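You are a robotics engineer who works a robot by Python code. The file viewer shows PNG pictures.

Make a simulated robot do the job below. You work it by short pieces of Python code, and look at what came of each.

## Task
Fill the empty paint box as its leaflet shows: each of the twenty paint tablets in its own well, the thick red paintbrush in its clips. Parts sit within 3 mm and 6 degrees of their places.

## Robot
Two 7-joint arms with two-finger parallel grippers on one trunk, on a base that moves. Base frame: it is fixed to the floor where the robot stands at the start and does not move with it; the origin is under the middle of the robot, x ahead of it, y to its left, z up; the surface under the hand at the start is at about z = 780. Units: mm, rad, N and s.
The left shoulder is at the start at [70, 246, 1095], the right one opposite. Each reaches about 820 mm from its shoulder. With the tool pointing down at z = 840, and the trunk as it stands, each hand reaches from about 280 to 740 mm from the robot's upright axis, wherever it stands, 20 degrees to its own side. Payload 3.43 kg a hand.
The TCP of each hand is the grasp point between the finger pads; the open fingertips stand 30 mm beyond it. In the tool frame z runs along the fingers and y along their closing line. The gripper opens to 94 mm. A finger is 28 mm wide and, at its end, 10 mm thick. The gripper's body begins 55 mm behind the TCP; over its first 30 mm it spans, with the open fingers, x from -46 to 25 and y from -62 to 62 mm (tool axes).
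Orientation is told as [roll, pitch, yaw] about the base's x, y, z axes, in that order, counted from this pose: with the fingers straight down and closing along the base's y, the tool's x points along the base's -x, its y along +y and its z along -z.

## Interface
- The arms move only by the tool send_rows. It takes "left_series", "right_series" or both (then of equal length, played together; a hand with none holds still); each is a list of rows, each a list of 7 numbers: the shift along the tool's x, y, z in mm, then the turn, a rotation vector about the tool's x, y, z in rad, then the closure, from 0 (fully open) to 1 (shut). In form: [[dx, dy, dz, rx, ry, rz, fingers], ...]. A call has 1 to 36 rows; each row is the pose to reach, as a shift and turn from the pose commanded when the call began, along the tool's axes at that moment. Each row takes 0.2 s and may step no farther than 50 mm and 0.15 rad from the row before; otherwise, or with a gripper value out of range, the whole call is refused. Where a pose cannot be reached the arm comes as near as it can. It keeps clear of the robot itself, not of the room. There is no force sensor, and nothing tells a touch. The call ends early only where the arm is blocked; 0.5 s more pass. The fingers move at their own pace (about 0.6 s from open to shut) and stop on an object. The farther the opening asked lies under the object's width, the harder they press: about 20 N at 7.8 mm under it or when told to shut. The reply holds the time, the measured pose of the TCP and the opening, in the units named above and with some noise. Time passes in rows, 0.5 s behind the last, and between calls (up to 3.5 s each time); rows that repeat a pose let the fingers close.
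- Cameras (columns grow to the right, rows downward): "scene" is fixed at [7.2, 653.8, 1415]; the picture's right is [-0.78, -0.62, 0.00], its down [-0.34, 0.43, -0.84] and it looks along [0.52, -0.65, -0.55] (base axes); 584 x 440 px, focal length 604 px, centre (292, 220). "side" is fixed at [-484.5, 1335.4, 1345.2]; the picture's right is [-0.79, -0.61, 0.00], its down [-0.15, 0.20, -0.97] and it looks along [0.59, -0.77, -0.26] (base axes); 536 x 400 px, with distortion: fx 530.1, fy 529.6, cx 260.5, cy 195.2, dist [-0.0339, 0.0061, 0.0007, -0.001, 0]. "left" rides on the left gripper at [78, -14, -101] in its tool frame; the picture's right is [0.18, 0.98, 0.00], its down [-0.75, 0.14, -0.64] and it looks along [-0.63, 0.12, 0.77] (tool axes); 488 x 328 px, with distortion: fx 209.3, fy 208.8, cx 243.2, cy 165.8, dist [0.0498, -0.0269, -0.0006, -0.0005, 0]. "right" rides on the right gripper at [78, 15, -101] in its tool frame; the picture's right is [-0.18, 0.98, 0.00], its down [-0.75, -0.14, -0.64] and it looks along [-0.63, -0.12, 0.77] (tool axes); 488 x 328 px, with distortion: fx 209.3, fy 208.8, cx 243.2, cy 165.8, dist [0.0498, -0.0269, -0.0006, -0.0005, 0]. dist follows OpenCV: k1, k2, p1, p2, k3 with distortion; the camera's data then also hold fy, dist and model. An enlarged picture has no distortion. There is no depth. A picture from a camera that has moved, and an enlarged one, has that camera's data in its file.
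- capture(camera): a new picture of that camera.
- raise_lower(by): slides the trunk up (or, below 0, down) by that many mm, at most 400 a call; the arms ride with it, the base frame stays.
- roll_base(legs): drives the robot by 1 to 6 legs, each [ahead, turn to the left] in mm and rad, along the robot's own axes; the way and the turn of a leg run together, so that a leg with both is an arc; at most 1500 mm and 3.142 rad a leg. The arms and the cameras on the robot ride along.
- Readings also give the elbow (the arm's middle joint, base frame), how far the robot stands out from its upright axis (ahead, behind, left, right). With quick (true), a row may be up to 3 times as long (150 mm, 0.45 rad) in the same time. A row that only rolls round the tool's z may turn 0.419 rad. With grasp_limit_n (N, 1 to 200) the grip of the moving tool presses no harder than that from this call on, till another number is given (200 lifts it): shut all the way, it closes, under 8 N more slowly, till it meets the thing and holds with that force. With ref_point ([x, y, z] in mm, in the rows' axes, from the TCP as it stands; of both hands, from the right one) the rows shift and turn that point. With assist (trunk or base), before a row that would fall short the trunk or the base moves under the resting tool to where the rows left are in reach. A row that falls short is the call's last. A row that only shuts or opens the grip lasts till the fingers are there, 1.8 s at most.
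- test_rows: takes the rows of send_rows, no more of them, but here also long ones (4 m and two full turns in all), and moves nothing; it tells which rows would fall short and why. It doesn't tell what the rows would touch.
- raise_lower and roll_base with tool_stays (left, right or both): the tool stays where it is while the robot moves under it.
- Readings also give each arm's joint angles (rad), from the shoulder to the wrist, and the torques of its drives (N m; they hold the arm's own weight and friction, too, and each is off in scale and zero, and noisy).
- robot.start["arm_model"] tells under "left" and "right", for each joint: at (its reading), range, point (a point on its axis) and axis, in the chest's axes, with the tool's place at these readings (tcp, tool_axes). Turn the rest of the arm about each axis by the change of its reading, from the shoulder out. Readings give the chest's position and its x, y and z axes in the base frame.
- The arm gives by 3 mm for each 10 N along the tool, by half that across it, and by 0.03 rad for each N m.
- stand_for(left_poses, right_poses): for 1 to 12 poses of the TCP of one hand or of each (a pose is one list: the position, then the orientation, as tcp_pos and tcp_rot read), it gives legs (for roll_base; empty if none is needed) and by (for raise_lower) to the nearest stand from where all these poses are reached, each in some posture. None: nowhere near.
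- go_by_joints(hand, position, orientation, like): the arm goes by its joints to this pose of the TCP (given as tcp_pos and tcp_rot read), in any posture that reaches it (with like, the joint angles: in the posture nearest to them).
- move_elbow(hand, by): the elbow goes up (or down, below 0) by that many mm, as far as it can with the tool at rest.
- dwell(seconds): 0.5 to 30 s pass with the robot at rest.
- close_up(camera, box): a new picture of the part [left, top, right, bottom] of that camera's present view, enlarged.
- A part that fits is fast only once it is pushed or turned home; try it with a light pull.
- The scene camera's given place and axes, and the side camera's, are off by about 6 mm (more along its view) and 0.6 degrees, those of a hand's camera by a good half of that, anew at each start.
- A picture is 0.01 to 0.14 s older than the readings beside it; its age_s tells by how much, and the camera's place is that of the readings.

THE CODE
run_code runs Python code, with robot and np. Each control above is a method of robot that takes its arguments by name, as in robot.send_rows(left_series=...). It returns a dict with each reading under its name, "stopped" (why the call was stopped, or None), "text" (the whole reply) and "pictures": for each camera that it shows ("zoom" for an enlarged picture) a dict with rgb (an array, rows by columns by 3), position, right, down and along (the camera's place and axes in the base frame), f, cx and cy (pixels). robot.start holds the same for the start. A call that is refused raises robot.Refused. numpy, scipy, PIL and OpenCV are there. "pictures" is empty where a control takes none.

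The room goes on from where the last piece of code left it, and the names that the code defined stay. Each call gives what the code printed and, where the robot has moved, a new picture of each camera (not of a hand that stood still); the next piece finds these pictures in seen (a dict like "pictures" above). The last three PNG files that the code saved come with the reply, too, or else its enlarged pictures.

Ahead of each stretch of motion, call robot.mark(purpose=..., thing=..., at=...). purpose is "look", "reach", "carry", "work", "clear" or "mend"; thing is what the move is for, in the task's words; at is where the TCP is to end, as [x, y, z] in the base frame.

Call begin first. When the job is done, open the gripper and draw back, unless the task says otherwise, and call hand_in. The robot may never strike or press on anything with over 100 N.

Request:
begin()

```text
The code runs in /workdir/runs/start0.
time_s: 0.0
left_tcp_pos: [488.8, 324.6, 1089.1]
left_tcp_rot: [0.0, -0.001, 0.001]
left_finger_gap: 94.0
left_joint angles: [2.869, -0.049, -0.257, 1.672, 0.536, -1.445, 0.136]
left_joint torques: [11.52, -2.06, -1.22, -6.62, -0.22, -0.02, -0.01]
left_elbow: [176.5, 238.8, 1367.7]
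right_tcp_pos: [474.6, -115.6, 1090.0]
right_tcp_rot: [0.002, 0.0, -0.001]
right_finger_gap: 94.2
right_joint angles: [2.431, 0.522, 1.035, 1.672, 1.721, 1.805, -2.786]
right_joint torques: [13.03, -0.17, 7.69, -5.19, 0.01, 0.02, 0.1]
right_elbow: [250.9, -367.4, 1284.6]
trunk travel left (down, up): [-675.0, 165.0]
robot x, y, heading: [1.5, -1.6, 0.002]
stands out: [534.0, 272.0, 387.0, 446.0]
chest position: [-0.6, -0.3, 1094.3]
chest axes: [[1.0, 0.0, -0.0001], [0.0, 1.0, 0.0], [0.0001, 0.0, 1.0]]
at 0 s; pictures: scene, right, left, side
```

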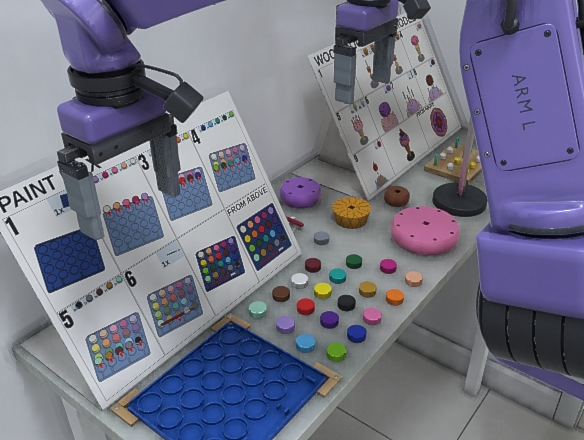

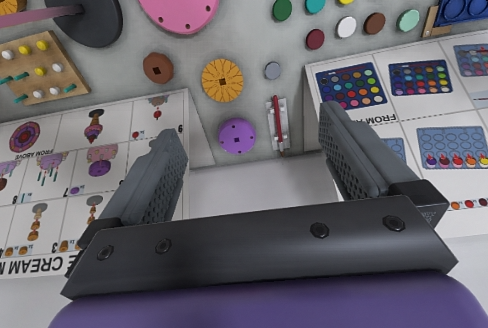

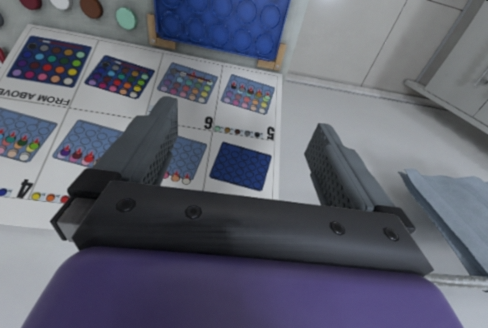

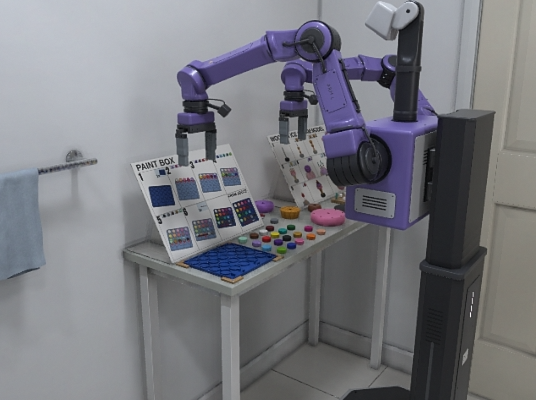

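```python
from PIL import Image
import cv2, os
print(robot.start.keys())
for k,v in robot.start['pictures'].items():
    print(k, {a:b for a,b in v.items() if a!='rgb'})
print(robot.start['arm_model'])
def save(p,name):
    Image.fromarray(np.asarray(p['rgb']).astype(np.uint8)).save(name)
r=robot.close_up(camera='scene', box=[215,190,315,285])
z1=r['pictures']['zoom']; print({a:b for a,b in z1.items() if a!='rgb'}, z1['rgb'].shape); save(z1,'a.png')
r=robot.close_up(camera='scene', box=[235,235,440,375])
z2=r['pictures']['zoom']; save(z2,'b.png')
r=robot.close_up(camera='scene', box=[100,300,350,440])
z3=r['pictures']['zoom']; save(z3,'c.png')
```

```text
dict_keys(['stopped', 'text', 'time_s', 'left_tcp_pos', 'left_tcp_rot', 'left_finger_gap', 'left_joint angles', 'left_joint torques', 'left_elbow', 'right_tcp_pos', 'right_tcp_rot', 'right_finger_gap', 'right_joint angles', 'right_joint torques', 'right_elbow', 'trunk travel left (down, up)', 'robot x, y, heading', 'stands out', 'chest position', 'chest axes', 'pictures', 'arm_model'])
scene {'position': array([   7.2,  653.8, 1415. ]), 'right': array([-0.7825, -0.6227,  0.    ]), 'down': array([-0.3421,  0.4299, -0.8356]), 'along': array([ 0.5203, -0.6538, -0.5494]), 'f': 604.4, 'cx': 292.0, 'cy': 220.0, 'age_s': 0.098}
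right {'position': array([ 397.1, -102.4, 1190.1]), 'right': array([1.873e-01, 9.823e-01, 7.000e-04]), 'down': array([ 0.7522, -0.1439,  0.643 ]), 'along': array([ 0.6318, -0.1199, -0.7659]), 'f': 209.3, 'cx': 243.2, 'cy': 165.8, 'fy': 208.8, 'dist': array([ 0.0498, -0.0269, -0.0006, -0.0005,  0.    ]), 'model': 'radial', 'age_s': 0.04}
left {'position': array([ 411.5,  311.5, 1189.8]), 'right': array([-1.841e-01,  9.829e-01, -1.000e-04]), 'down': array([0.7529, 0.1411, 0.6427]), 'along': array([ 0.6318,  0.1182, -0.7661]), 'f': 209.3, 'cx': 243.2, 'cy': 165.8, 'fy': 208.8, 'dist': array([ 0.0498, -0.0269, -0.0006, -0.0005,  0.    ]), 'model': 'radial', 'age_s': 0.038}
side {'position': array([-484.5, 1335.4, 1345.2]), 'right': array([-0.7949, -0.6067,  0.    ]), 'down': array([-0.155 ,  0.2031, -0.9668]), 'along': array([ 0.5866, -0.7686, -0.2555]), 'f': 530.1, 'cx': 260.5, 'cy': 195.2, 'fy': 529.6, 'dist': array([-0.0339,  0.0061,  0.0007, -0.001 ,  0.    ]), 'model': 'radial', 'age_s': 0.093}
{'left': {'at': [2.86915, -0.04817, -0.25726, 1.67185, 0.53599, -1.44443, 0.13701], 'range': [[-1.15192, 2.96706], [-0.40143, 2.56563], [-2.56563, 2.56563], [0.03491, 2.51327], [-2.86234, 2.86234], [-2.86234, 2.86234], [-3.00197, 3.00197]], 'point': [[69.8, 177.1, 0.1], [69.8, 246.3, 0.1], [93.2, 242.1, 83.6], [175.4, 239.8, 271.3], [282.7, 266.8, 262.1], [488.1, 325.4, 183.8], [488.1, 325.4, 128.8]], 'axis': [[0.0, -1.0, 0.0], [-0.9631, 0.0, 0.269], [-0.2687, 0.0482, -0.962], [-0.2325, 0.966, 0.1133], [-0.9029, -0.2576, 0.3441], [-0.1186, -0.8579, 0.4999], [-0.0006, -0.0002, 1.0]], 'slides': [False, False, False, False, False, False, False], 'tcp': [488.2, 325.4, -6.2], 'tool_axes': [[-1.0, 0.0002, -0.0006], [0.0002, 1.0, 0.0002], [0.0006, 0.0002, -1.0]]}, 'right': {'at': [2.43107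, 0.52168, 1.03515, 1.6722, 1.72072, 1.80502, -2.78607], 'range': [[-1.15192, 2.96706], [-0.40143, 2.56563], [-2.56563, 2.56563], [0.03491, 2.51327], [-2.86234, 2.86234], [-2.86234, 2.86234], [-3.00197, 3.00197]], 'point': [[69.8, -177.1, 0.1], [69.8, -246.3, 0.1], [119.0, -289.6, 57.2], [253.3, -368.5, 190.2], [336.8, -296.1, 201.6], [474.6, -116.0, 184.6], [474.6, -115.9, 129.6]], 'axis': [[0.0, -1.0, 0.0], [0.7582, 0.0, -0.6521], [0.5653, -0.4983, 0.6573], [-0.4862, 0.4425, 0.7536], [0.6057, 0.7922, -0.0744], [-0.2993, 0.8133, -0.499], [0.0007, 0.0017, -1.0]], 'slides': [False, False, False, False, False, False, False], 'tcp': [474.7, -115.6, -5.4], 'tool_axes': [[-1.0, 0.0021, -0.0007], [0.0021, 1.0, 0.0017], [0.0007, 0.0017, -1.0]]}}
{'position': array([   7.2,  653.8, 1415. ]), 'right': array([-0.7825, -0.6227,  0.    ]), 'down': array([-0.3421,  0.4299, -0.8356]), 'along': array([ 0.5203, -0.6538, -0.5494]), 'f': 2799.5, 'cx': 417.1, 'cy': 138.9, 'age_s': 0.098} (440, 584, 3)
at 0 s; pictures: a.png, b.png, c.png
```

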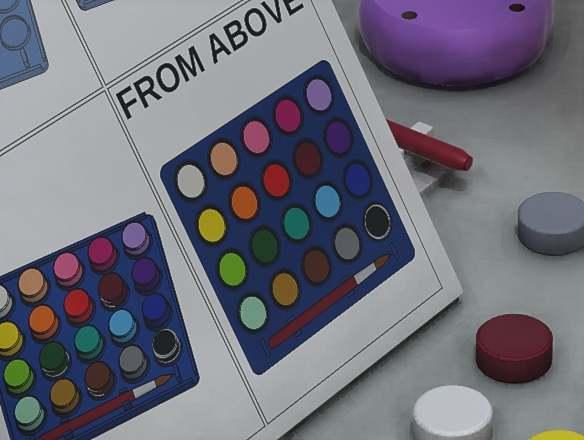

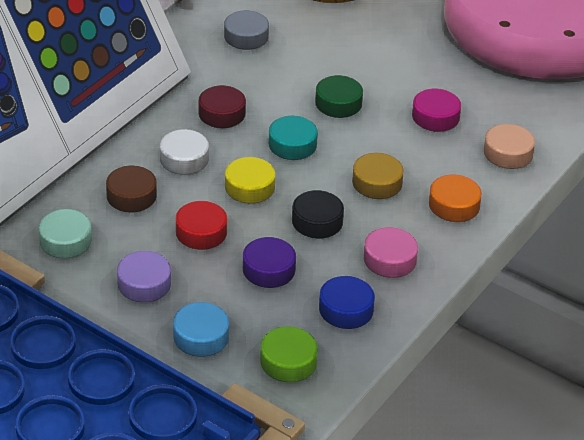

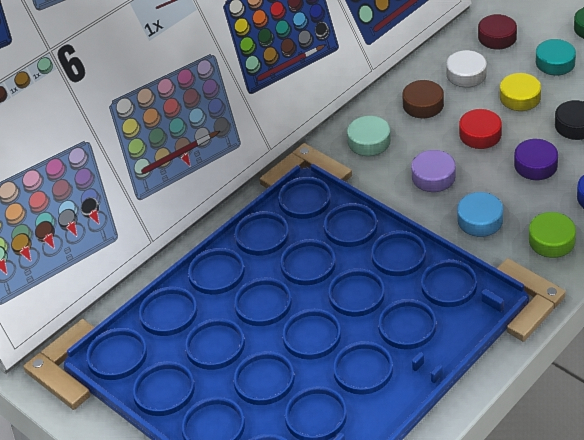

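```python
r=robot.close_up(camera='scene', box=[0,160,150,310])
save(r['pictures']['zoom'],'a.png')
r=robot.close_up(camera='scene', box=[130,90,280,240])
save(r['pictures']['zoom'],'b.png')
r=robot.close_up(camera='scene', box=[50,240,230,400])
save(r['pictures']['zoom'],'c.png')
```

```text
at 0 s; pictures: a.png, b.png, c.png
```

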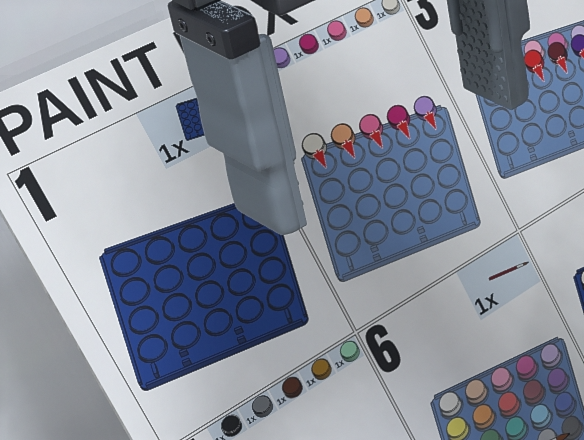

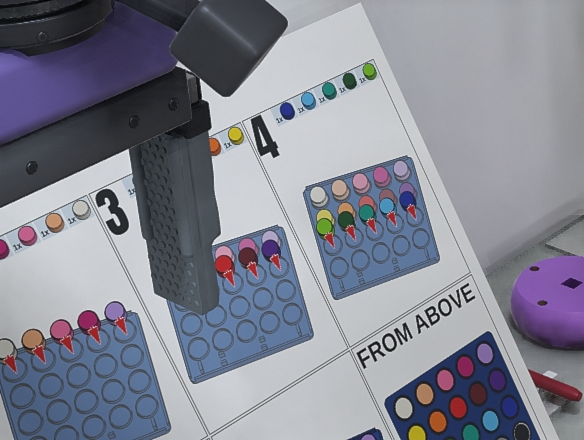

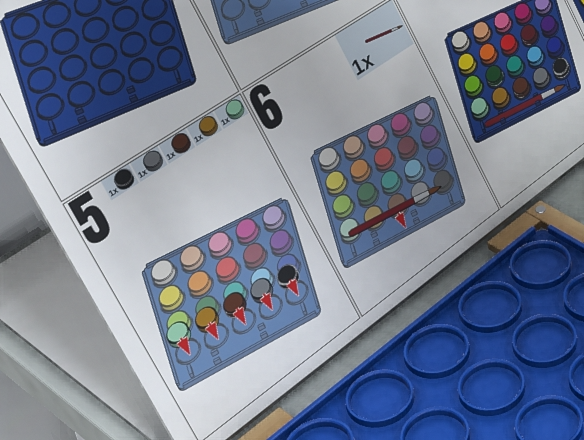

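```python
r=robot.close_up(camera='right', box=[230,60,330,170])
zr1=r['pictures']['zoom']; save(zr1,'a.png')
r=robot.close_up(camera='side', box=[120,130,380,310])
zs1=r['pictures']['zoom']; save(zs1,'b.png')
r=robot.close_up(camera='left', box=[0,0,300,200])
zl1=r['pictures']['zoom']; save(zl1,'c.png')
```

```text
at 0 s; pictures: a.png, b.png, c.png
```

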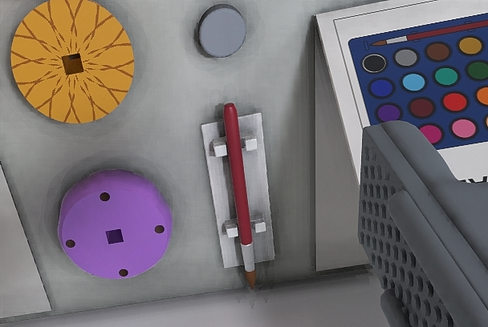

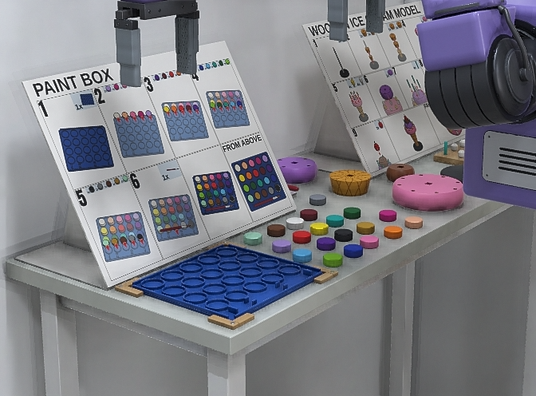

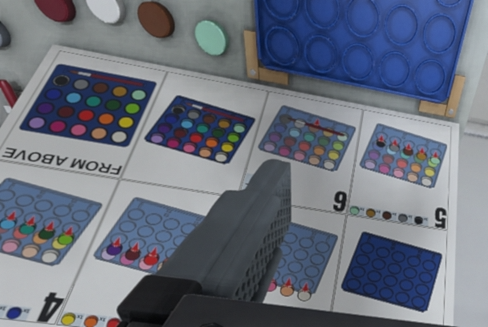

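```python
np.set_printoptions(precision=1, suppress=True, linewidth=150)
def ray(p,u,v):
    fx=p['f']; fy=p.get('fy',fx)
    if 'dist' in p and p['dist'] is not None and np.any(p['dist']):
        K=np.array([[fx,0,p['cx']],[0,fy,p['cy']],[0,0,1.]])
        x,y=cv2.undistortPoints(np.array([[[u,v]]],float),K,np.array(p['dist'],float))[0,0]
    else:
        x=(u-p['cx'])/fx; y=(v-p['cy'])/fy
    d=np.array(p['along'])+x*np.array(p['right'])+y*np.array(p['down'])
    return np.array(p['position'],float), d/np.linalg.norm(d)
def onz(p,u,v,z):
    o,d=ray(p,u,v); return o+d*(z-o[2])/d[2]
def proj(p,P):
    P=np.atleast_2d(np.array(P,float))-np.array(p['position'])
    X=P@np.array(p['right']);Y=P@np.array(p['down']);Z=P@np.array(p['along'])
    x=X/Z;y=Y/Z
    if 'dist' in p and p['dist'] is not None and np.any(p['dist']):
        k1,k2,p1,p2,k3=p['dist']; r2=x*x+y*y; s=1+k1*r2+k2*r2*r2+k3*r2**3
        x,y=x*s+2*p1*x*y+p2*(r2+2*x*x), y*s+p1*(r2+2*y*y)+2*p2*x*y
    return np.c_[x*p['f']+p['cx'], y*p.get('fy',p['f'])+p['cy']]
def tri(*obs):
    A=np.zeros((3,3));b=np.zeros(3);R=[]
    for p,u,v in obs:
        o,d=ray(p,u,v);M=np.eye(3)-np.outer(d,d);A+=M;b+=M@o;R.append((o,M))
    X=np.linalg.solve(A,b)
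    return X,[round(float(np.linalg.norm(M@(X-o))),1) for o,M in R]
S=robot.start['pictures']
tabs_px={'grey':(246,24),'maroon':(222,100),'dkgreen':(339,90),'magenta':(436,104),'peach':(509,140),'teal':(293,131),'white':(184,145),'yellow':(250,173),'ochre':(378,169),'orange':(455,191),'brown':(131,182),'red':(201,218),'black':(318,207),'pink':(391,245),'mint':(65,227),'lavender':(144,269),'purple':(269,255),'dkblue':(346,295),'ltblue':(201,322),'lime':(289,346)}
for k,(u,v) in tabs_px.items(): print(k,onz(z2,u,v,792))
print('grey',tri((z2,246,24),(zr1,223,30),(zs1,318,197)))
print('mint',tri((z2,65,227),(zl1,210,38),(zs1,253,235),(S['right'],409,20)))
print('brown',tri((z2,131,182),(zl1,154,20),(zs1,276,227),(S['right'],376,22)))
print('maroon',tri((z2,222,100),(S['right'],315,39),(zs1,309,211)))
for n,(u,v) in {'w00':(116,352),'w04':(304,195),'w34':(448,282),'w31':(316,411),'c1':(66,368),'c2':(309,165),'c3':(527,295)}.items(): print(n,onz(z3,u,v,788))
print('leaf TL', tri((zs1,22,81),(S['left'],279,243)))
print('leaf TR', tri((zs1,226,41),(S['scene'],229,92)))
print('leaf BL', tri((zs1,107,288),(S['scene'],104,409),(zl1,462,124)))
print('leaf BR', tri((zs1,297,207),(S['scene'],300,255),(zl1,53,45),(zr1,315,14)))
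print('brush end',tri((z1,468,163),(zr1,229,104)))
print(onz(zr1,229,104,800),onz(zr1,253,288,800))
```

```text
grey [522.7 -79.  792. ]
maroon [487.2  -6.3 792. ]
dkgreen [438.3 -57.8 792. ]
magenta [385.6 -82.1 792. ]
peach [335.1 -78.9 792. ]
teal [437.3  -8.3 792. ]
white [478.8  41.3 792. ]
yellow [434.5  37.9 792. ]
ochre [380.1  -9.9 792. ]
orange [336.4 -20.4 792. ]
brown [481.8  85.5 792. ]
red [432.9  85.2 792. ]
black [388.3  38.1 792. ]
pink [340.6  39.3 792. ]
mint [485.9 136.7 792. ]
lavender [431.9 135.6 792. ]
purple [386.9  86.1 792. ]
dkblue [338.4  85.9 792. ]
ltblue [385.  147.8 792. ]
lime [340.6 133.8 792. ]
grey (array([518.5, -68.7, 800.6]), [2.6, 5.0, 7.5])
mint (array([484.4, 142.6, 798.6]), [3.2, 3.2, 8.8, 4.0])
brown (array([478.8,  93.5, 799.4]), [2.9, 2.9, 8.9, 4.8])
maroon (array([484.8,   1.7, 800.4]), [3.3, 5.0, 8.1])
w00 [477.7 358.5 788. ]
w04 [480.8 204.1 788. ]
w34 [365.5 204.  788. ]
w31 [364.2 318.1 788. ]
c1 [490.6 382.7 788. ]
c2 [497.1 182.2 788. ]
c3 [323.6 183.3 788. ]
leaf TL (array([ 665.7,  410.2, 1048. ]), [10.6, 10.6])
leaf TR (array([ 657.8,    2.6, 1058.2]), [3.6, 3.6])
leaf BL (array([516.4, 407.3, 793.6]), [9.1, 6.0, 3.1])
leaf BR (array([519.9, -12. , 793.8]), [8.9, 3.0, 3.6, 5.3])
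brush end (array([558.4, -72.1, 804.1]), [0.9, 0.9])
[559.2 -72.1 800. ] [709.5 -67.2 800. ]
at 0 s; pictures: none, as the robot has not moved
```

```python
r=robot.close_up(camera='scene', box=[245,350,345,425])
z4=r['pictures']['zoom']; save(z4,'a.png')
r=robot.close_up(camera='scene', box=[270,305,370,380])
z5=r['pictures']['zoom']; save(z5,'b.png')
r=robot.close_up(camera='scene', box=[55,130,195,245])
z6=r['pictures']['zoom']; save(z6,'c.png')
```

```text
at 0 s; pictures: a.png, b.png, c.png
```

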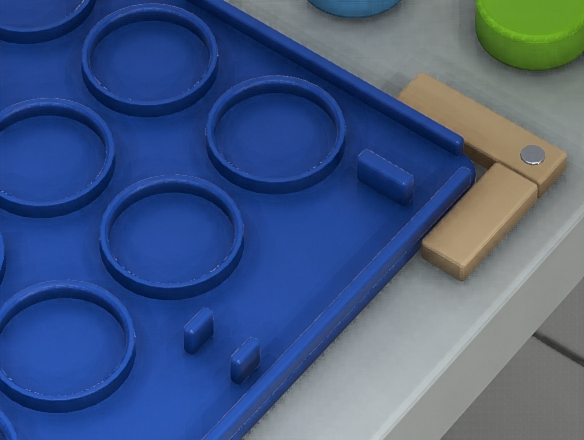

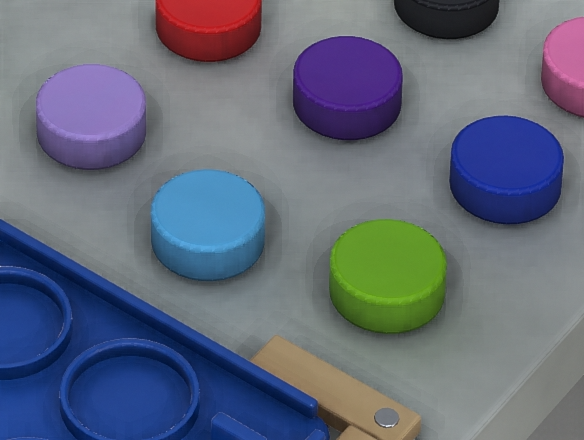

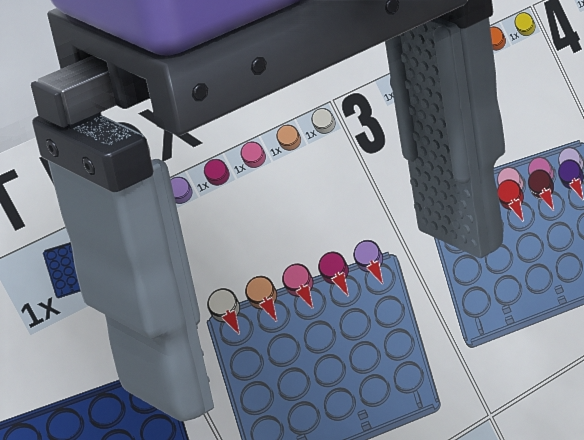

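```python
from scipy.spatial.transform import Rotation as Rot, Slerp
R0=np.diag([-1.,1,-1])
def Rof(rpy): return Rot.from_euler('xyz',rpy).as_matrix()@R0
def Ryaw(deg): return Rof([0,0,np.radians(deg)])
cmd={h:[np.array(robot.start[h+'_tcp_pos'],float),Rof(robot.start[h+'_tcp_rot']),0.0] for h in('left','right')}
def row(h,P,R,g,c=None):
    P0,Rc,_=c or cmd[h]
    return [*map(float,Rc.T@(np.array(P,float)-P0)),*map(float,Rot.from_matrix(Rc.T@R).as_rotvec()),float(g)]
for yaw in (45,-45):
    print('YAW',yaw)
    for n,P in {'white':(479,41,815),'peach':(335,-79,815),'grey':(520,-75,815),'lime':(340,134,815),'w00':(478,358,817),'w30':(364,358,817),'w34':(364,204,817)}.items():
        r=robot.test_rows(left_series=[row('left',(420,250,950),Ryaw(yaw),0.6),row('left',(P[0],P[1],870),Ryaw(yaw),0.6),row('left',P,Ryaw(yaw),0.6)])
        print(n,r['text'][:400])
print(r.keys())
```

```text
YAW 45
white every row is in reach
peach every row is in reach
grey left hand would fall short: row 2, 3 (row 2: the arm would meet the robot's body; short by 75.0 mm and 0.0 rad; another posture of the arm reaches the last pose; with assist the robot looks for a place from which the rows are in reach)
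lime every row is in reach
w00 every row is in reach
w30 every row is in reach
w34 every row is in reach
YAW -45
white every row is in reach
peach every row is in reach
grey left hand would fall short: row 2, 3 (row 2: the arm would meet the robot's body; short by 75.0 mm and 0.0 rad; the last pose is in reach with the trunk moved by 50.0 mm; with assist the robot looks for a place from which the rows are in reach)
lime every row is in reach
w00 every row is in reach
w30 every row is in reach
w34 every row is in reach
dict_keys(['stopped', 'text', 'every row is in reach', 'pictures'])
at 0 s; pictures: scene, side
```

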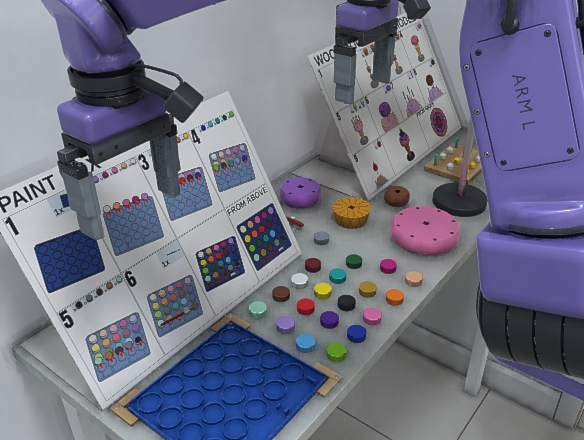

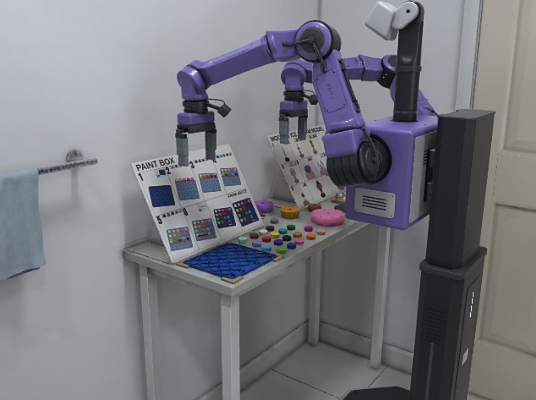

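```python
r=robot.close_up(camera='scene', box=[30,30,230,245])
z7=r['pictures']['zoom']; save(z7,'a.png')
r=robot.close_up(camera='side', box=[150,80,260,175])
z8=r['pictures']['zoom']; save(z8,'b.png')
r=robot.close_up(camera='left', box=[110,70,390,240])
z9=r['pictures']['zoom']; save(z9,'c.png')
```

```text
at 0 s; pictures: a.png, b.png, c.png
```

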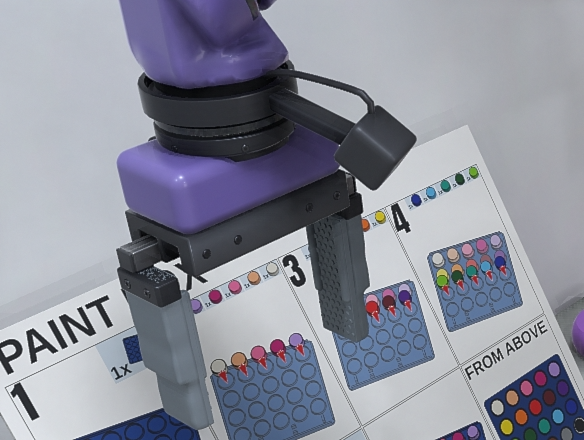

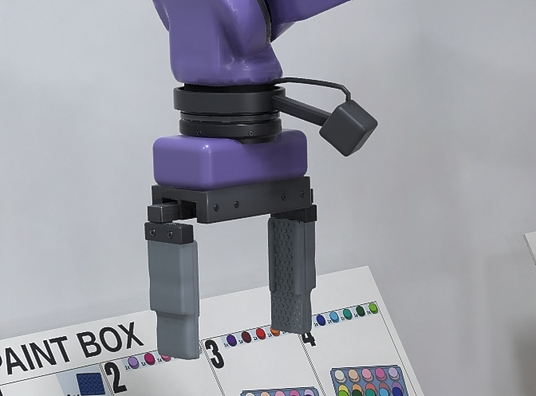

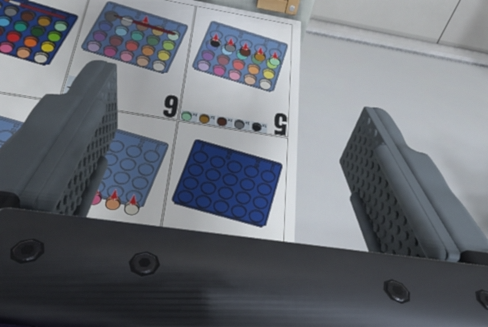

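```python
np.set_printoptions(precision=3, suppress=True, linewidth=150)
for i in range(5):
    r=robot.capture(camera='left')
    p=r['pictures']['left']
    print(r.get('left_tcp_pos'),r.get('left_tcp_rot'),r.get('left_finger_gap'),p['position'],p['along'],p['right'],r.get('time_s'))
print(r['text']); print(r.keys())
r=robot.close_up(camera='left', box=[110,70,390,240]); print(r['text']); print({a:b for a,b in r['pictures']['zoom'].items() if a!='rgb'})
r=robot.close_up(camera='left', box=[0,0,122,82]); print(r['text']); print({a:b for a,b in r['pictures']['zoom'].items() if a!='rgb'})
```

```text
None None None [ 411.5  311.5 1189.8] [ 0.632  0.118 -0.766] [-0.184  0.983 -0.   ] None
None None None [ 411.5  311.5 1189.8] [ 0.632  0.118 -0.766] [-0.184  0.983 -0.   ] None
None None None [ 411.5  311.5 1189.8] [ 0.632  0.118 -0.766] [-0.184  0.983 -0.   ] None
None None None [ 411.5  311.5 1189.8] [ 0.632  0.118 -0.766] [-0.184  0.983 -0.   ] None
None None None [ 411.5  311.5 1189.8] [ 0.632  0.118 -0.766] [-0.184  0.983 -0.   ] None
taken
dict_keys(['stopped', 'text', 'taken', 'pictures'])
1.77 times; it has an f, cx and cy of its own
{'position': array([ 411.5,  311.5, 1189.8]), 'right': array([-0.184,  0.983, -0.   ]), 'down': array([0.753, 0.141, 0.643]), 'along': array([ 0.632,  0.118, -0.766]), 'f': 370.8, 'cx': 232.0, 'cy': 182.3, 'age_s': 0.038}
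3.85 times; it has an f, cx and cy of its own
{'position': array([ 411.5,  311.5, 1189.8]), 'right': array([-0.184,  0.983, -0.   ]), 'down': array([0.753, 0.141, 0.643]), 'along': array([ 0.632,  0.118, -0.766]), 'f': 806.8, 'cx': 942.6, 'cy': 643.1, 'age_s': 0.038}
at 0 s; pictures: 037_zoom.png, 038_zoom.png
```

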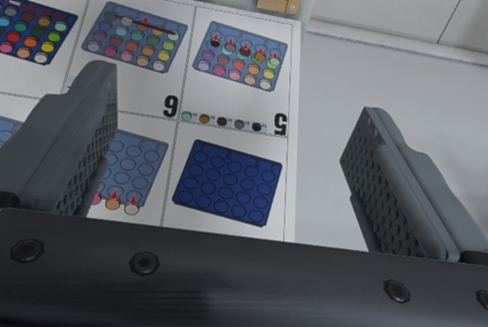

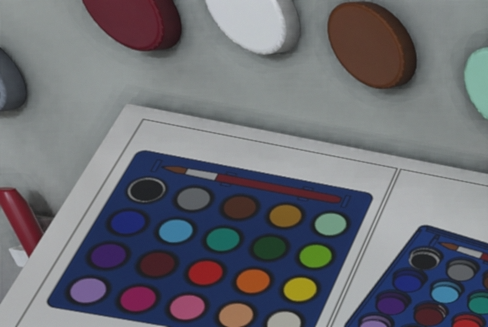

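```python
import pickle
np.set_printoptions(precision=2, suppress=True, linewidth=160)
LOG=[]
def gap2g(gap): return float(np.clip(1-gap/94.,0,1))
def plan(h,wps,v=40.,w=0.12,blend=15.,vend=None,vstart=None,c=None):
    """wps: list of (P,R,g). smooth path from commanded pose, list of (P,R,g) per row"""
    c=c or cmd[h]
    pts=[(c[0],c[1],c[2])]+[(np.array(P,float),R,g) for P,R,g in wps]
    Ps=[];Rs=[];Gs=[];s=[];acc=0
    for i in range(len(pts)-1):
        a,b=pts[i],pts[i+1]
        rv=Rot.from_matrix(a[1].T@b[1]).as_rotvec()
        L=max(np.linalg.norm(b[0]-a[0]),np.linalg.norm(rv)*v/w,0.5)
        n=max(2,int(L*2))
        for t in np.arange(n)/n:
            Ps.append(a[0]+t*(b[0]-a[0]));Rs.append(Rot.from_matrix(c[1].T@a[1]@Rot.from_rotvec(rv*t).as_matrix()).as_rotvec());Gs.append(a[2]+t*(b[2]-a[2]));s.append(acc+t*L)
        acc+=L
    Ps.append(pts[-1][0]);Rs.append(Rot.from_matrix(c[1].T@pts[-1][1]).as_rotvec());Gs.append(pts[-1][2]);s.append(acc)
    s=np.array(s);X=np.c_[np.array(Ps),np.array(Rs),np.array(Gs)]
    def at(q):
        b=min(blend,q,acc-q)
        qs=q+np.linspace(-b,b,15)
        return np.array([np.interp(qs,s,X[:,k]).mean() for k in range(7)])
    v0=vstart or v*0.35; v1=vend or v*0.25
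    ss=np.linspace(0,acc,400); A=v*v/120.
    vel=np.minimum(v,np.minimum(np.sqrt(v0*v0+2*A*ss),np.sqrt(v1*v1+2*A*(acc-ss))))
    T=np.r_[0,np.cumsum(np.diff(ss)/(0.5*(vel[1:]+vel[:-1])))]
    n=max(1,int(np.ceil(T[-1])))
    out=[]
    for k in range(1,n+1):
        x=at(np.interp(T[-1]*k/n,T,ss))
        out.append((x[:3],c[1]@Rot.from_rotvec(x[3:6]).as_matrix(),x[6]))
    return out
def send(left=None,right=None,test=False,quiet=False,**kw):
    ser={};d={'left':left,'right':right}
    n=max(len(x) for x in d.values() if x)
    for h,x in d.items():
        if x:
            x=list(x)+[x[-1]]*(n-len(x)); ser[h+'_series']=[row(h,*q) for q in x]
    if test:
        r=robot.test_rows(**ser); print(n,'rows:',r['text']); return r
    r=robot.send_rows(**ser,**kw)
    for h,x in d.items():
        if x:
            cmd[h]=[np.array(x[-1][0]),x[-1][1],x[-1][2]]
            if not quiet: print(h,n,'rows; cmd',cmd[h][0],'meas',r[h+'_tcp_pos'],np.array(r[h+'_tcp_rot']).round(3).tolist(),'gap',r[h+'_finger_gap'],'t',r['time_s'])
    if r['stopped']: print('STOPPED',r['stopped'],r['text'])
    LOG.append((dict((k,v) for k,v in r.items() if k!='pictures'),{h:[c.copy() if hasattr(c,'copy') else c for c in cmd[h]] for h in cmd}))
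    global last; last=r
    return r
def mosaic(cam,box=None,zoom=4.0):
    W,H={'left':(488,328),'right':(488,328),'scene':(584,440),'side':(536,400)}[cam]
    box=box or [0,0,W,H]
    tw,th=W/zoom,H/zoom
    nx=max(1,int(np.ceil((box[2]-box[0]-tw)/(tw*0.85)-1e-6))+1); ny=max(1,int(np.ceil((box[3]-box[1]-th)/(th*0.85)-1e-6))+1)
    tiles=[]
    for y in np.linspace(box[1],max(box[1],box[3]-th),ny):
        for x in np.linspace(box[0],max(box[0],box[2]-tw),nx):
            x=min(x,W-tw);y=min(y,H-th)
            tiles.append(robot.close_up(camera=cam,box=[int(x),int(y),int(x+tw),int(y+th)])['pictures']['zoom'])
    F=float(np.median([t['f'] for t in tiles]))
    x0=min(-t['cx']/t['f'] for t in tiles);x1=max((W-t['cx'])/t['f'] for t in tiles)
    y0=min(-t['cy']/t['f'] for t in tiles);y1=max((H-t['cy'])/t['f'] for t in tiles)
    cx,cy=-x0*F,-y0*F;w,h=int((x1-x0)*F),int((y1-y0)*F)
    acc=np.zeros((h,w,3),np.float32);ws=np.zeros((h,w),np.float32)
    wt=np.minimum.outer(np.minimum(np.arange(H),np.arange(H)[::-1]),np.minimum(np.arange(W),np.arange(W)[::-1])).astype(np.float32); wt=np.clip(wt,0,12)**2+1e-3
    for t in tiles:
        k=F/t['f'];M=np.array([[k,0,cx-k*t['cx']],[0,k,cy-k*t['cy']]])
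        ww=cv2.warpAffine(wt,M,(w,h));acc+=cv2.warpAffine(np.asarray(t['rgb'],np.float32),M,(w,h),borderMode=cv2.BORDER_REPLICATE)*ww[...,None];ws+=ww
    t=tiles[0]
    return dict(rgb=np.clip(acc/np.maximum(ws,1e-9)[...,None],0,255).astype(np.uint8),position=np.array(t['position']),right=np.array(t['right']),down=np.array(t['down']),along=np.array(t['along']),f=F,cx=cx,cy=cy)
V={}
V['scene0']=mosaic('scene',[100,190,440,440],5.0)
V['right0']=mosaic('right',[200,0,488,180],4.0)
V['left0']=mosaic('left',[0,0,400,200],4.0)
robot.mark(purpose='reach',thing='white paint tablet',at=[479,41,815])
pl=plan('left',[((395,290,940),Ryaw(15),gap2g(42))])
r=send(left=pl)
V['A']=mosaic('left',[0,0,488,220],4.0); V['A']['r']=LOG[-1]
save(V['A'],'a.png'); save(V['scene0'],'b.png'); print(V['A']['rgb'].shape, V['A']['position'])
```

```text
left 6 rows; cmd [395. 290. 940.] meas [393.4, 291.9, 940.1] [0.003, 0.001, 0.266] gap 41.8 t 1.8
(891, 1979, 3) [ 323.4  258.1 1039.4]
at 2 s; pictures: scene, left, side, a.png, b.png
```

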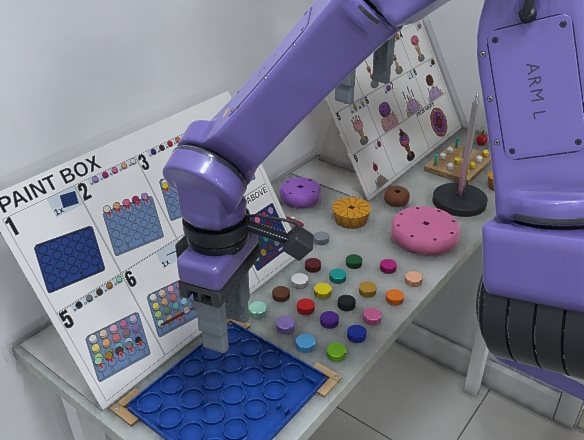

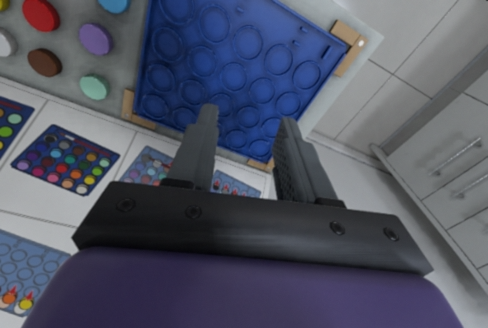

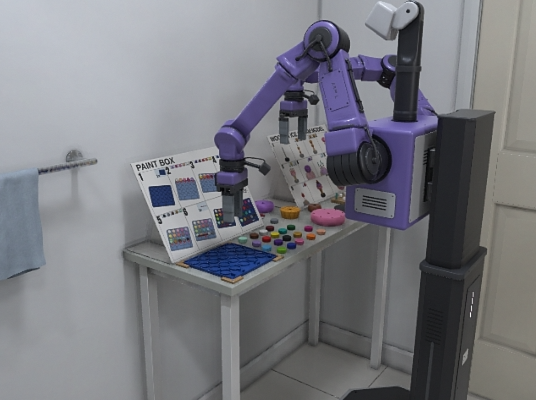

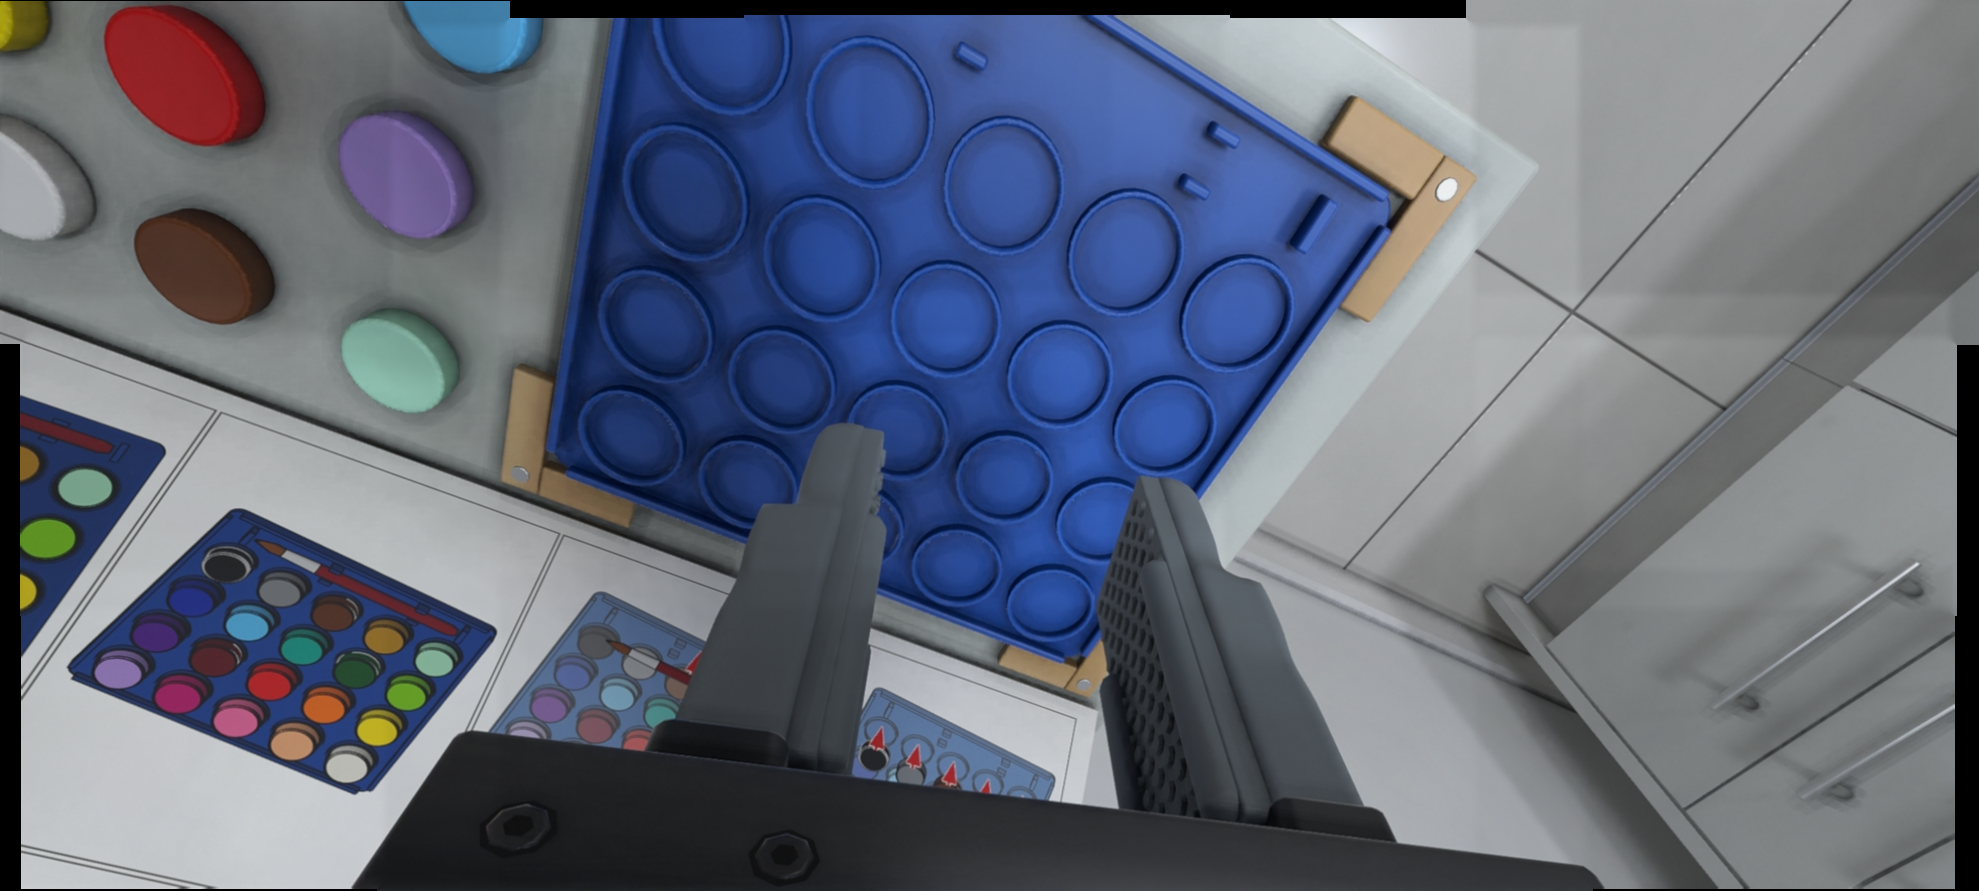

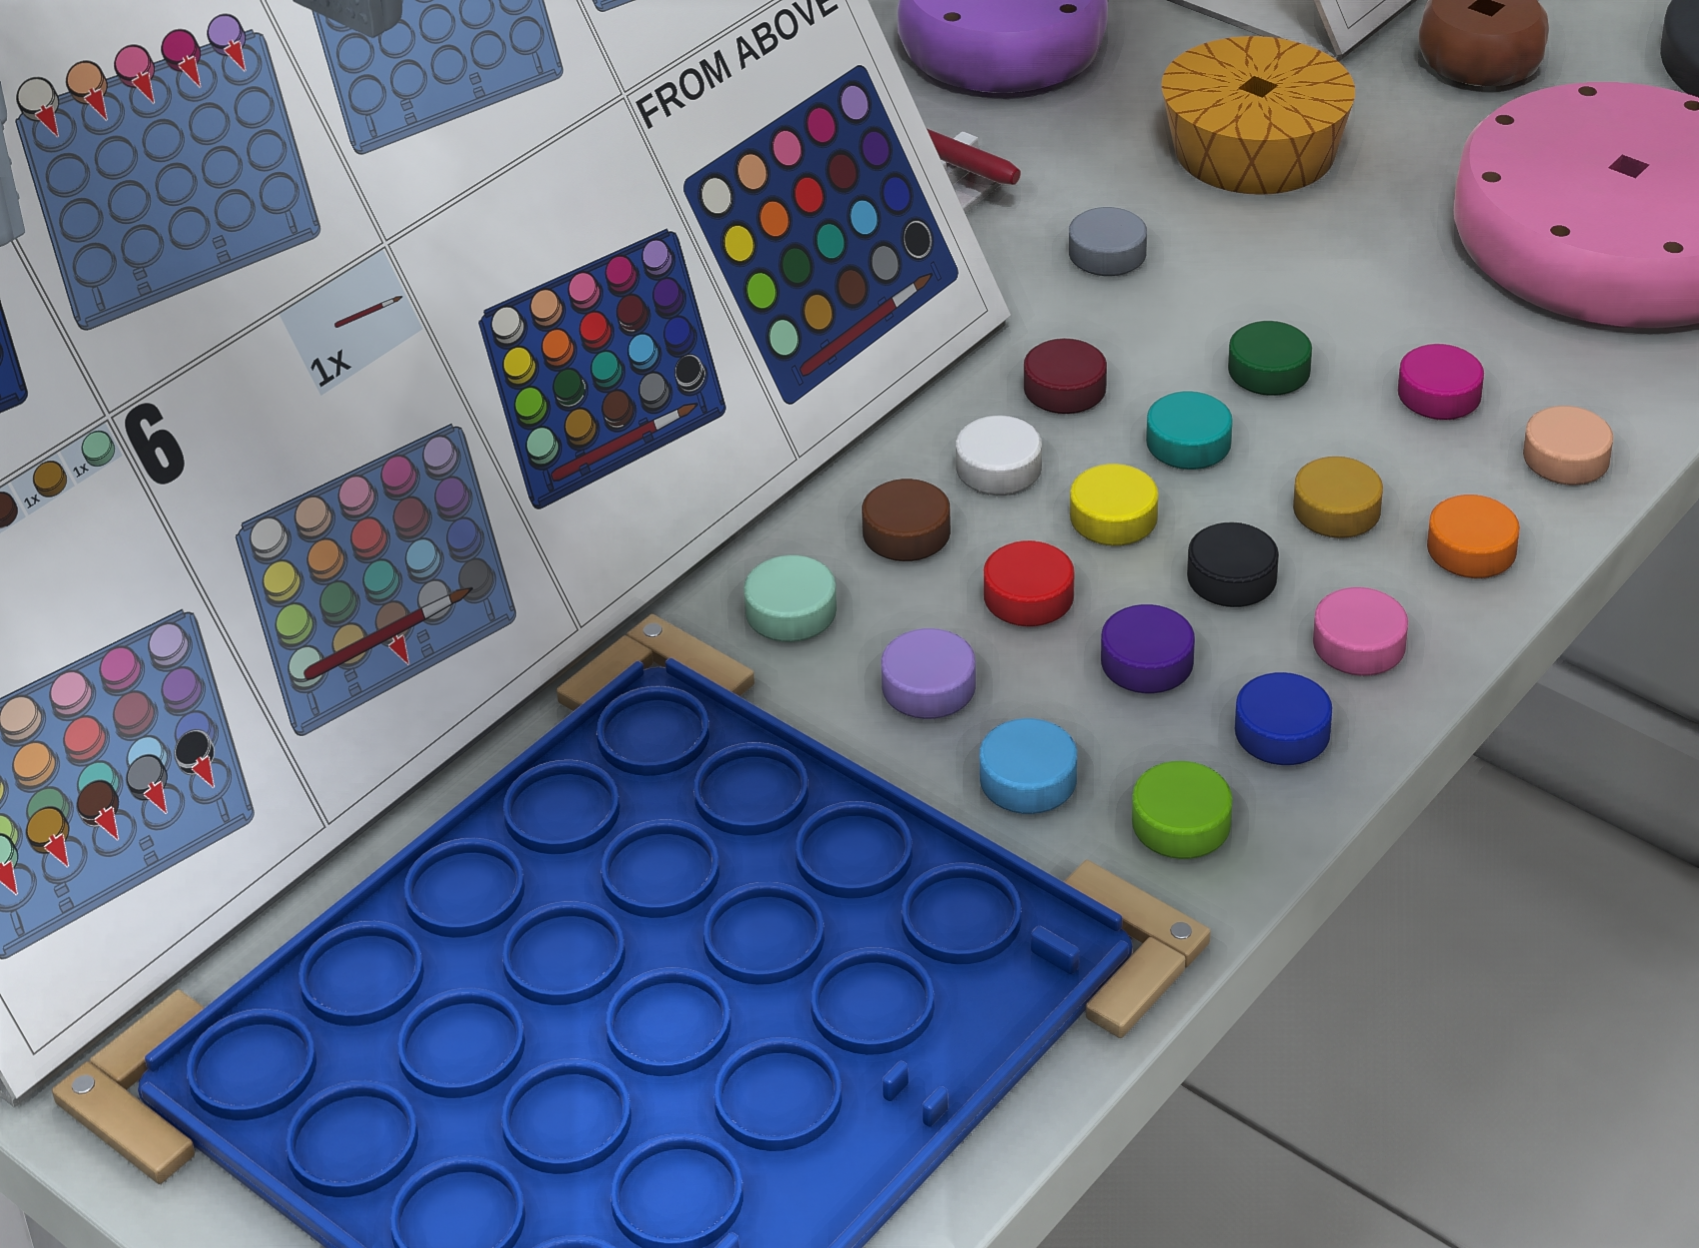

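```python
def rect(p,x0,x1,y0,y1,z,s=5.):
    # top view: image up = +x, left = +y
    xs=np.arange(x1,x0,-1/s); ys=np.arange(y1,y0,-1/s)
    X,Y=np.meshgrid(xs,ys,indexing='ij')
    uv=proj(p,np.c_[X.ravel(),Y.ravel(),np.full(X.size,z)]).astype(np.float32)
    return cv2.remap(np.asarray(p['rgb']),uv[:,0].reshape(X.shape),uv[:,1].reshape(X.shape),cv2.INTER_CUBIC)
A=V['A'];S0=V['scene0']
print('screw far-right',tri((A,520,474),(S0,653,630)))
print('screw far-left',tri((A,1084,685),(S0,83,1084)))
print('leaf BL',tri((A,1096,708),(S0,16,1096)))
print('mint',tri((A,392,362),(S0,790,587)))
print('lav',tri((A,397,175),(S0,928,661)))
for n,(a,b) in {'w00':((1051,602),(251,1058)),'w04':((631,437),(653,726)),'w33':((870,111),(872,996)),'w31':((1125,251),(677,1187))}.items(): print(n,tri((A,*a),(S0,*b)))
r=robot.close_up(camera='left', box=[250,10,332,65]); save(r['pictures']['zoom'],'a.png')
save(V['left0'],'b.png'); save(V['right0'],'c.png')
```

```text
screw far-right (array([500.63, 180.04, 795.1 ]), [1.8, 1.8])
screw far-left (array([504.65, 390.07, 787.1 ]), [1.1, 1.1])
leaf BL (array([515.99, 402.38, 784.7 ]), [1.8, 1.8])
mint (array([473.09, 147.8 , 805.34]), [2.1, 2.1])
lav (array([419.9 , 149.21, 808.46]), [0.7, 0.7])
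w00 (array([474.88, 358.47, 788.88]), [2.0, 2.0])
w04 (array([472.45, 209.65, 795.36]), [1.8, 1.8])
w33 (array([360.67, 245.83, 794.73]), [0.7, 0.7])
w31 (array([361.41, 319.53, 790.87]), [1.1, 1.1])
at 2 s; pictures: a.png, b.png, c.png
```

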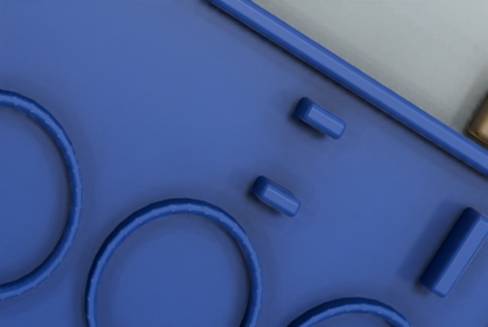

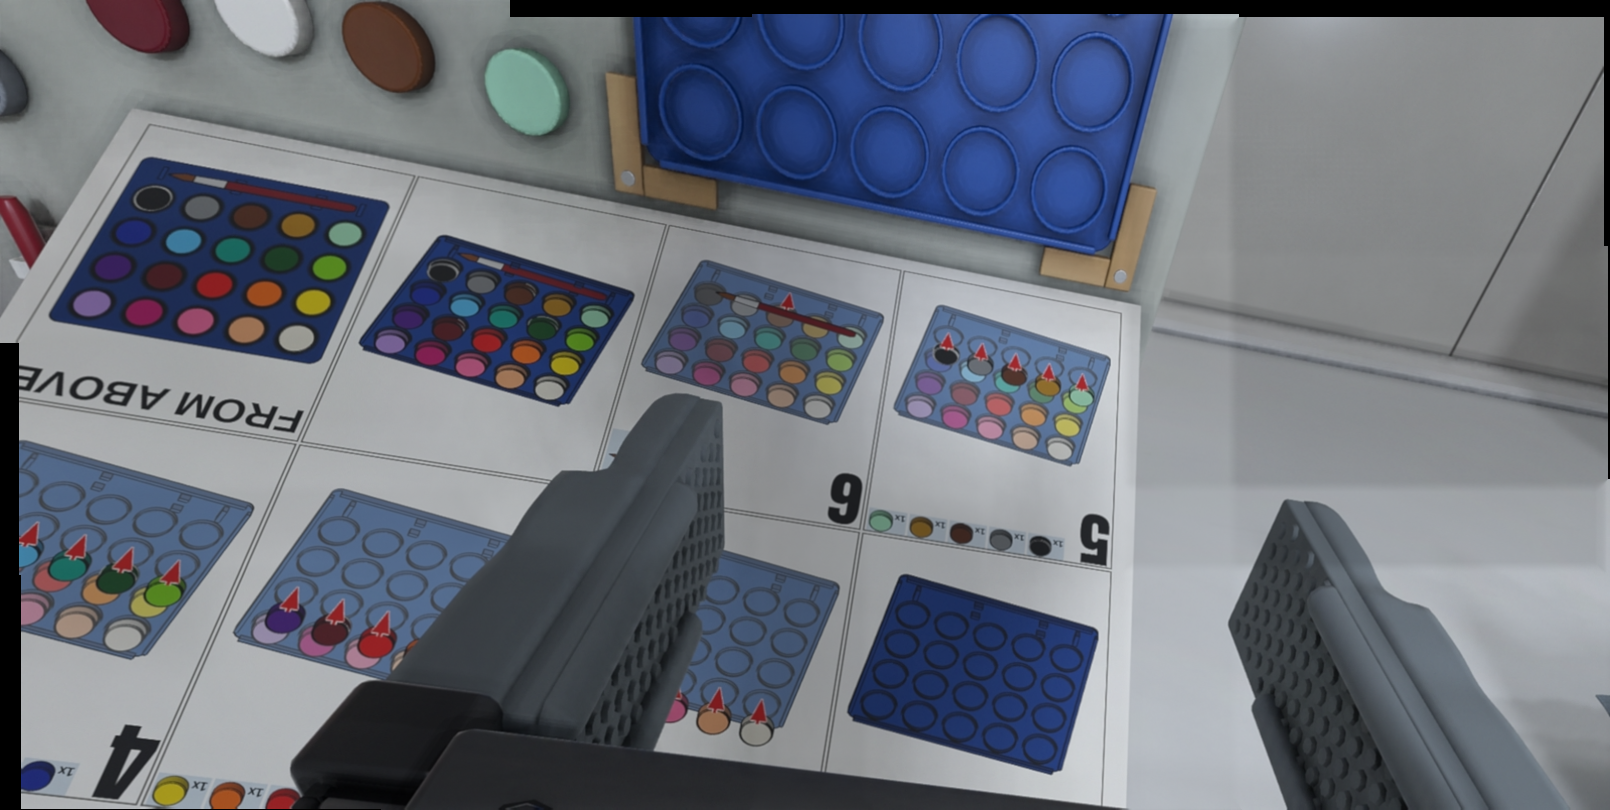

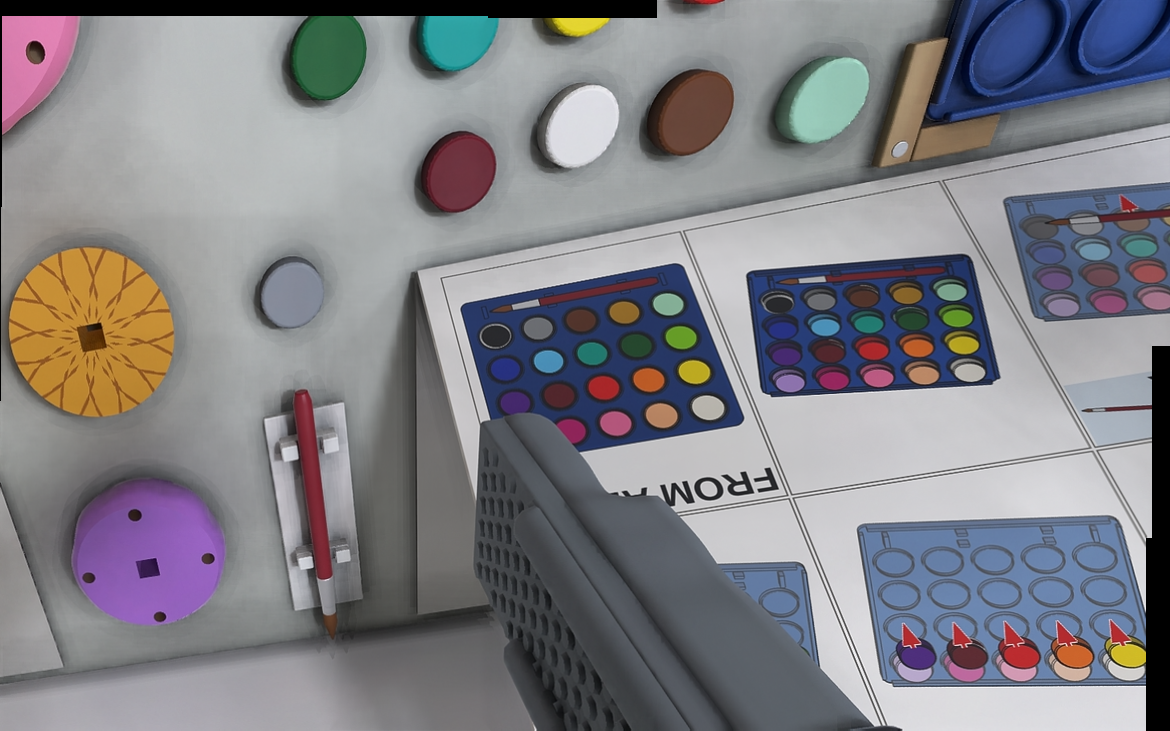

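```python
robot.mark(purpose='reach',thing='white paint tablet',at=[477,45,815])
pl=plan('left',[((440,130,905),Ryaw(40),gap2g(42)),((476,45,865),Ryaw(45),gap2g(42))],blend=30)
r=send(left=pl)
V['C']=mosaic('left',[0,0,488,220],4.0); V['C']['r']=LOG[-1]
save(V['C'],'a.png'); print(V['C']['position'])
V['sceneC']=mosaic('scene',[200,190,440,440],5.0); save(V['sceneC'],'b.png')
```

```text
left 9 rows; cmd [476.  45. 865.] meas [475.3, 44.4, 865.5] [0.004, 0.005, 0.781] gap 41.8 t 5.4
[430.3 -18.8 966.2]
at 5 s; pictures: scene, left, side, a.png, b.png
```

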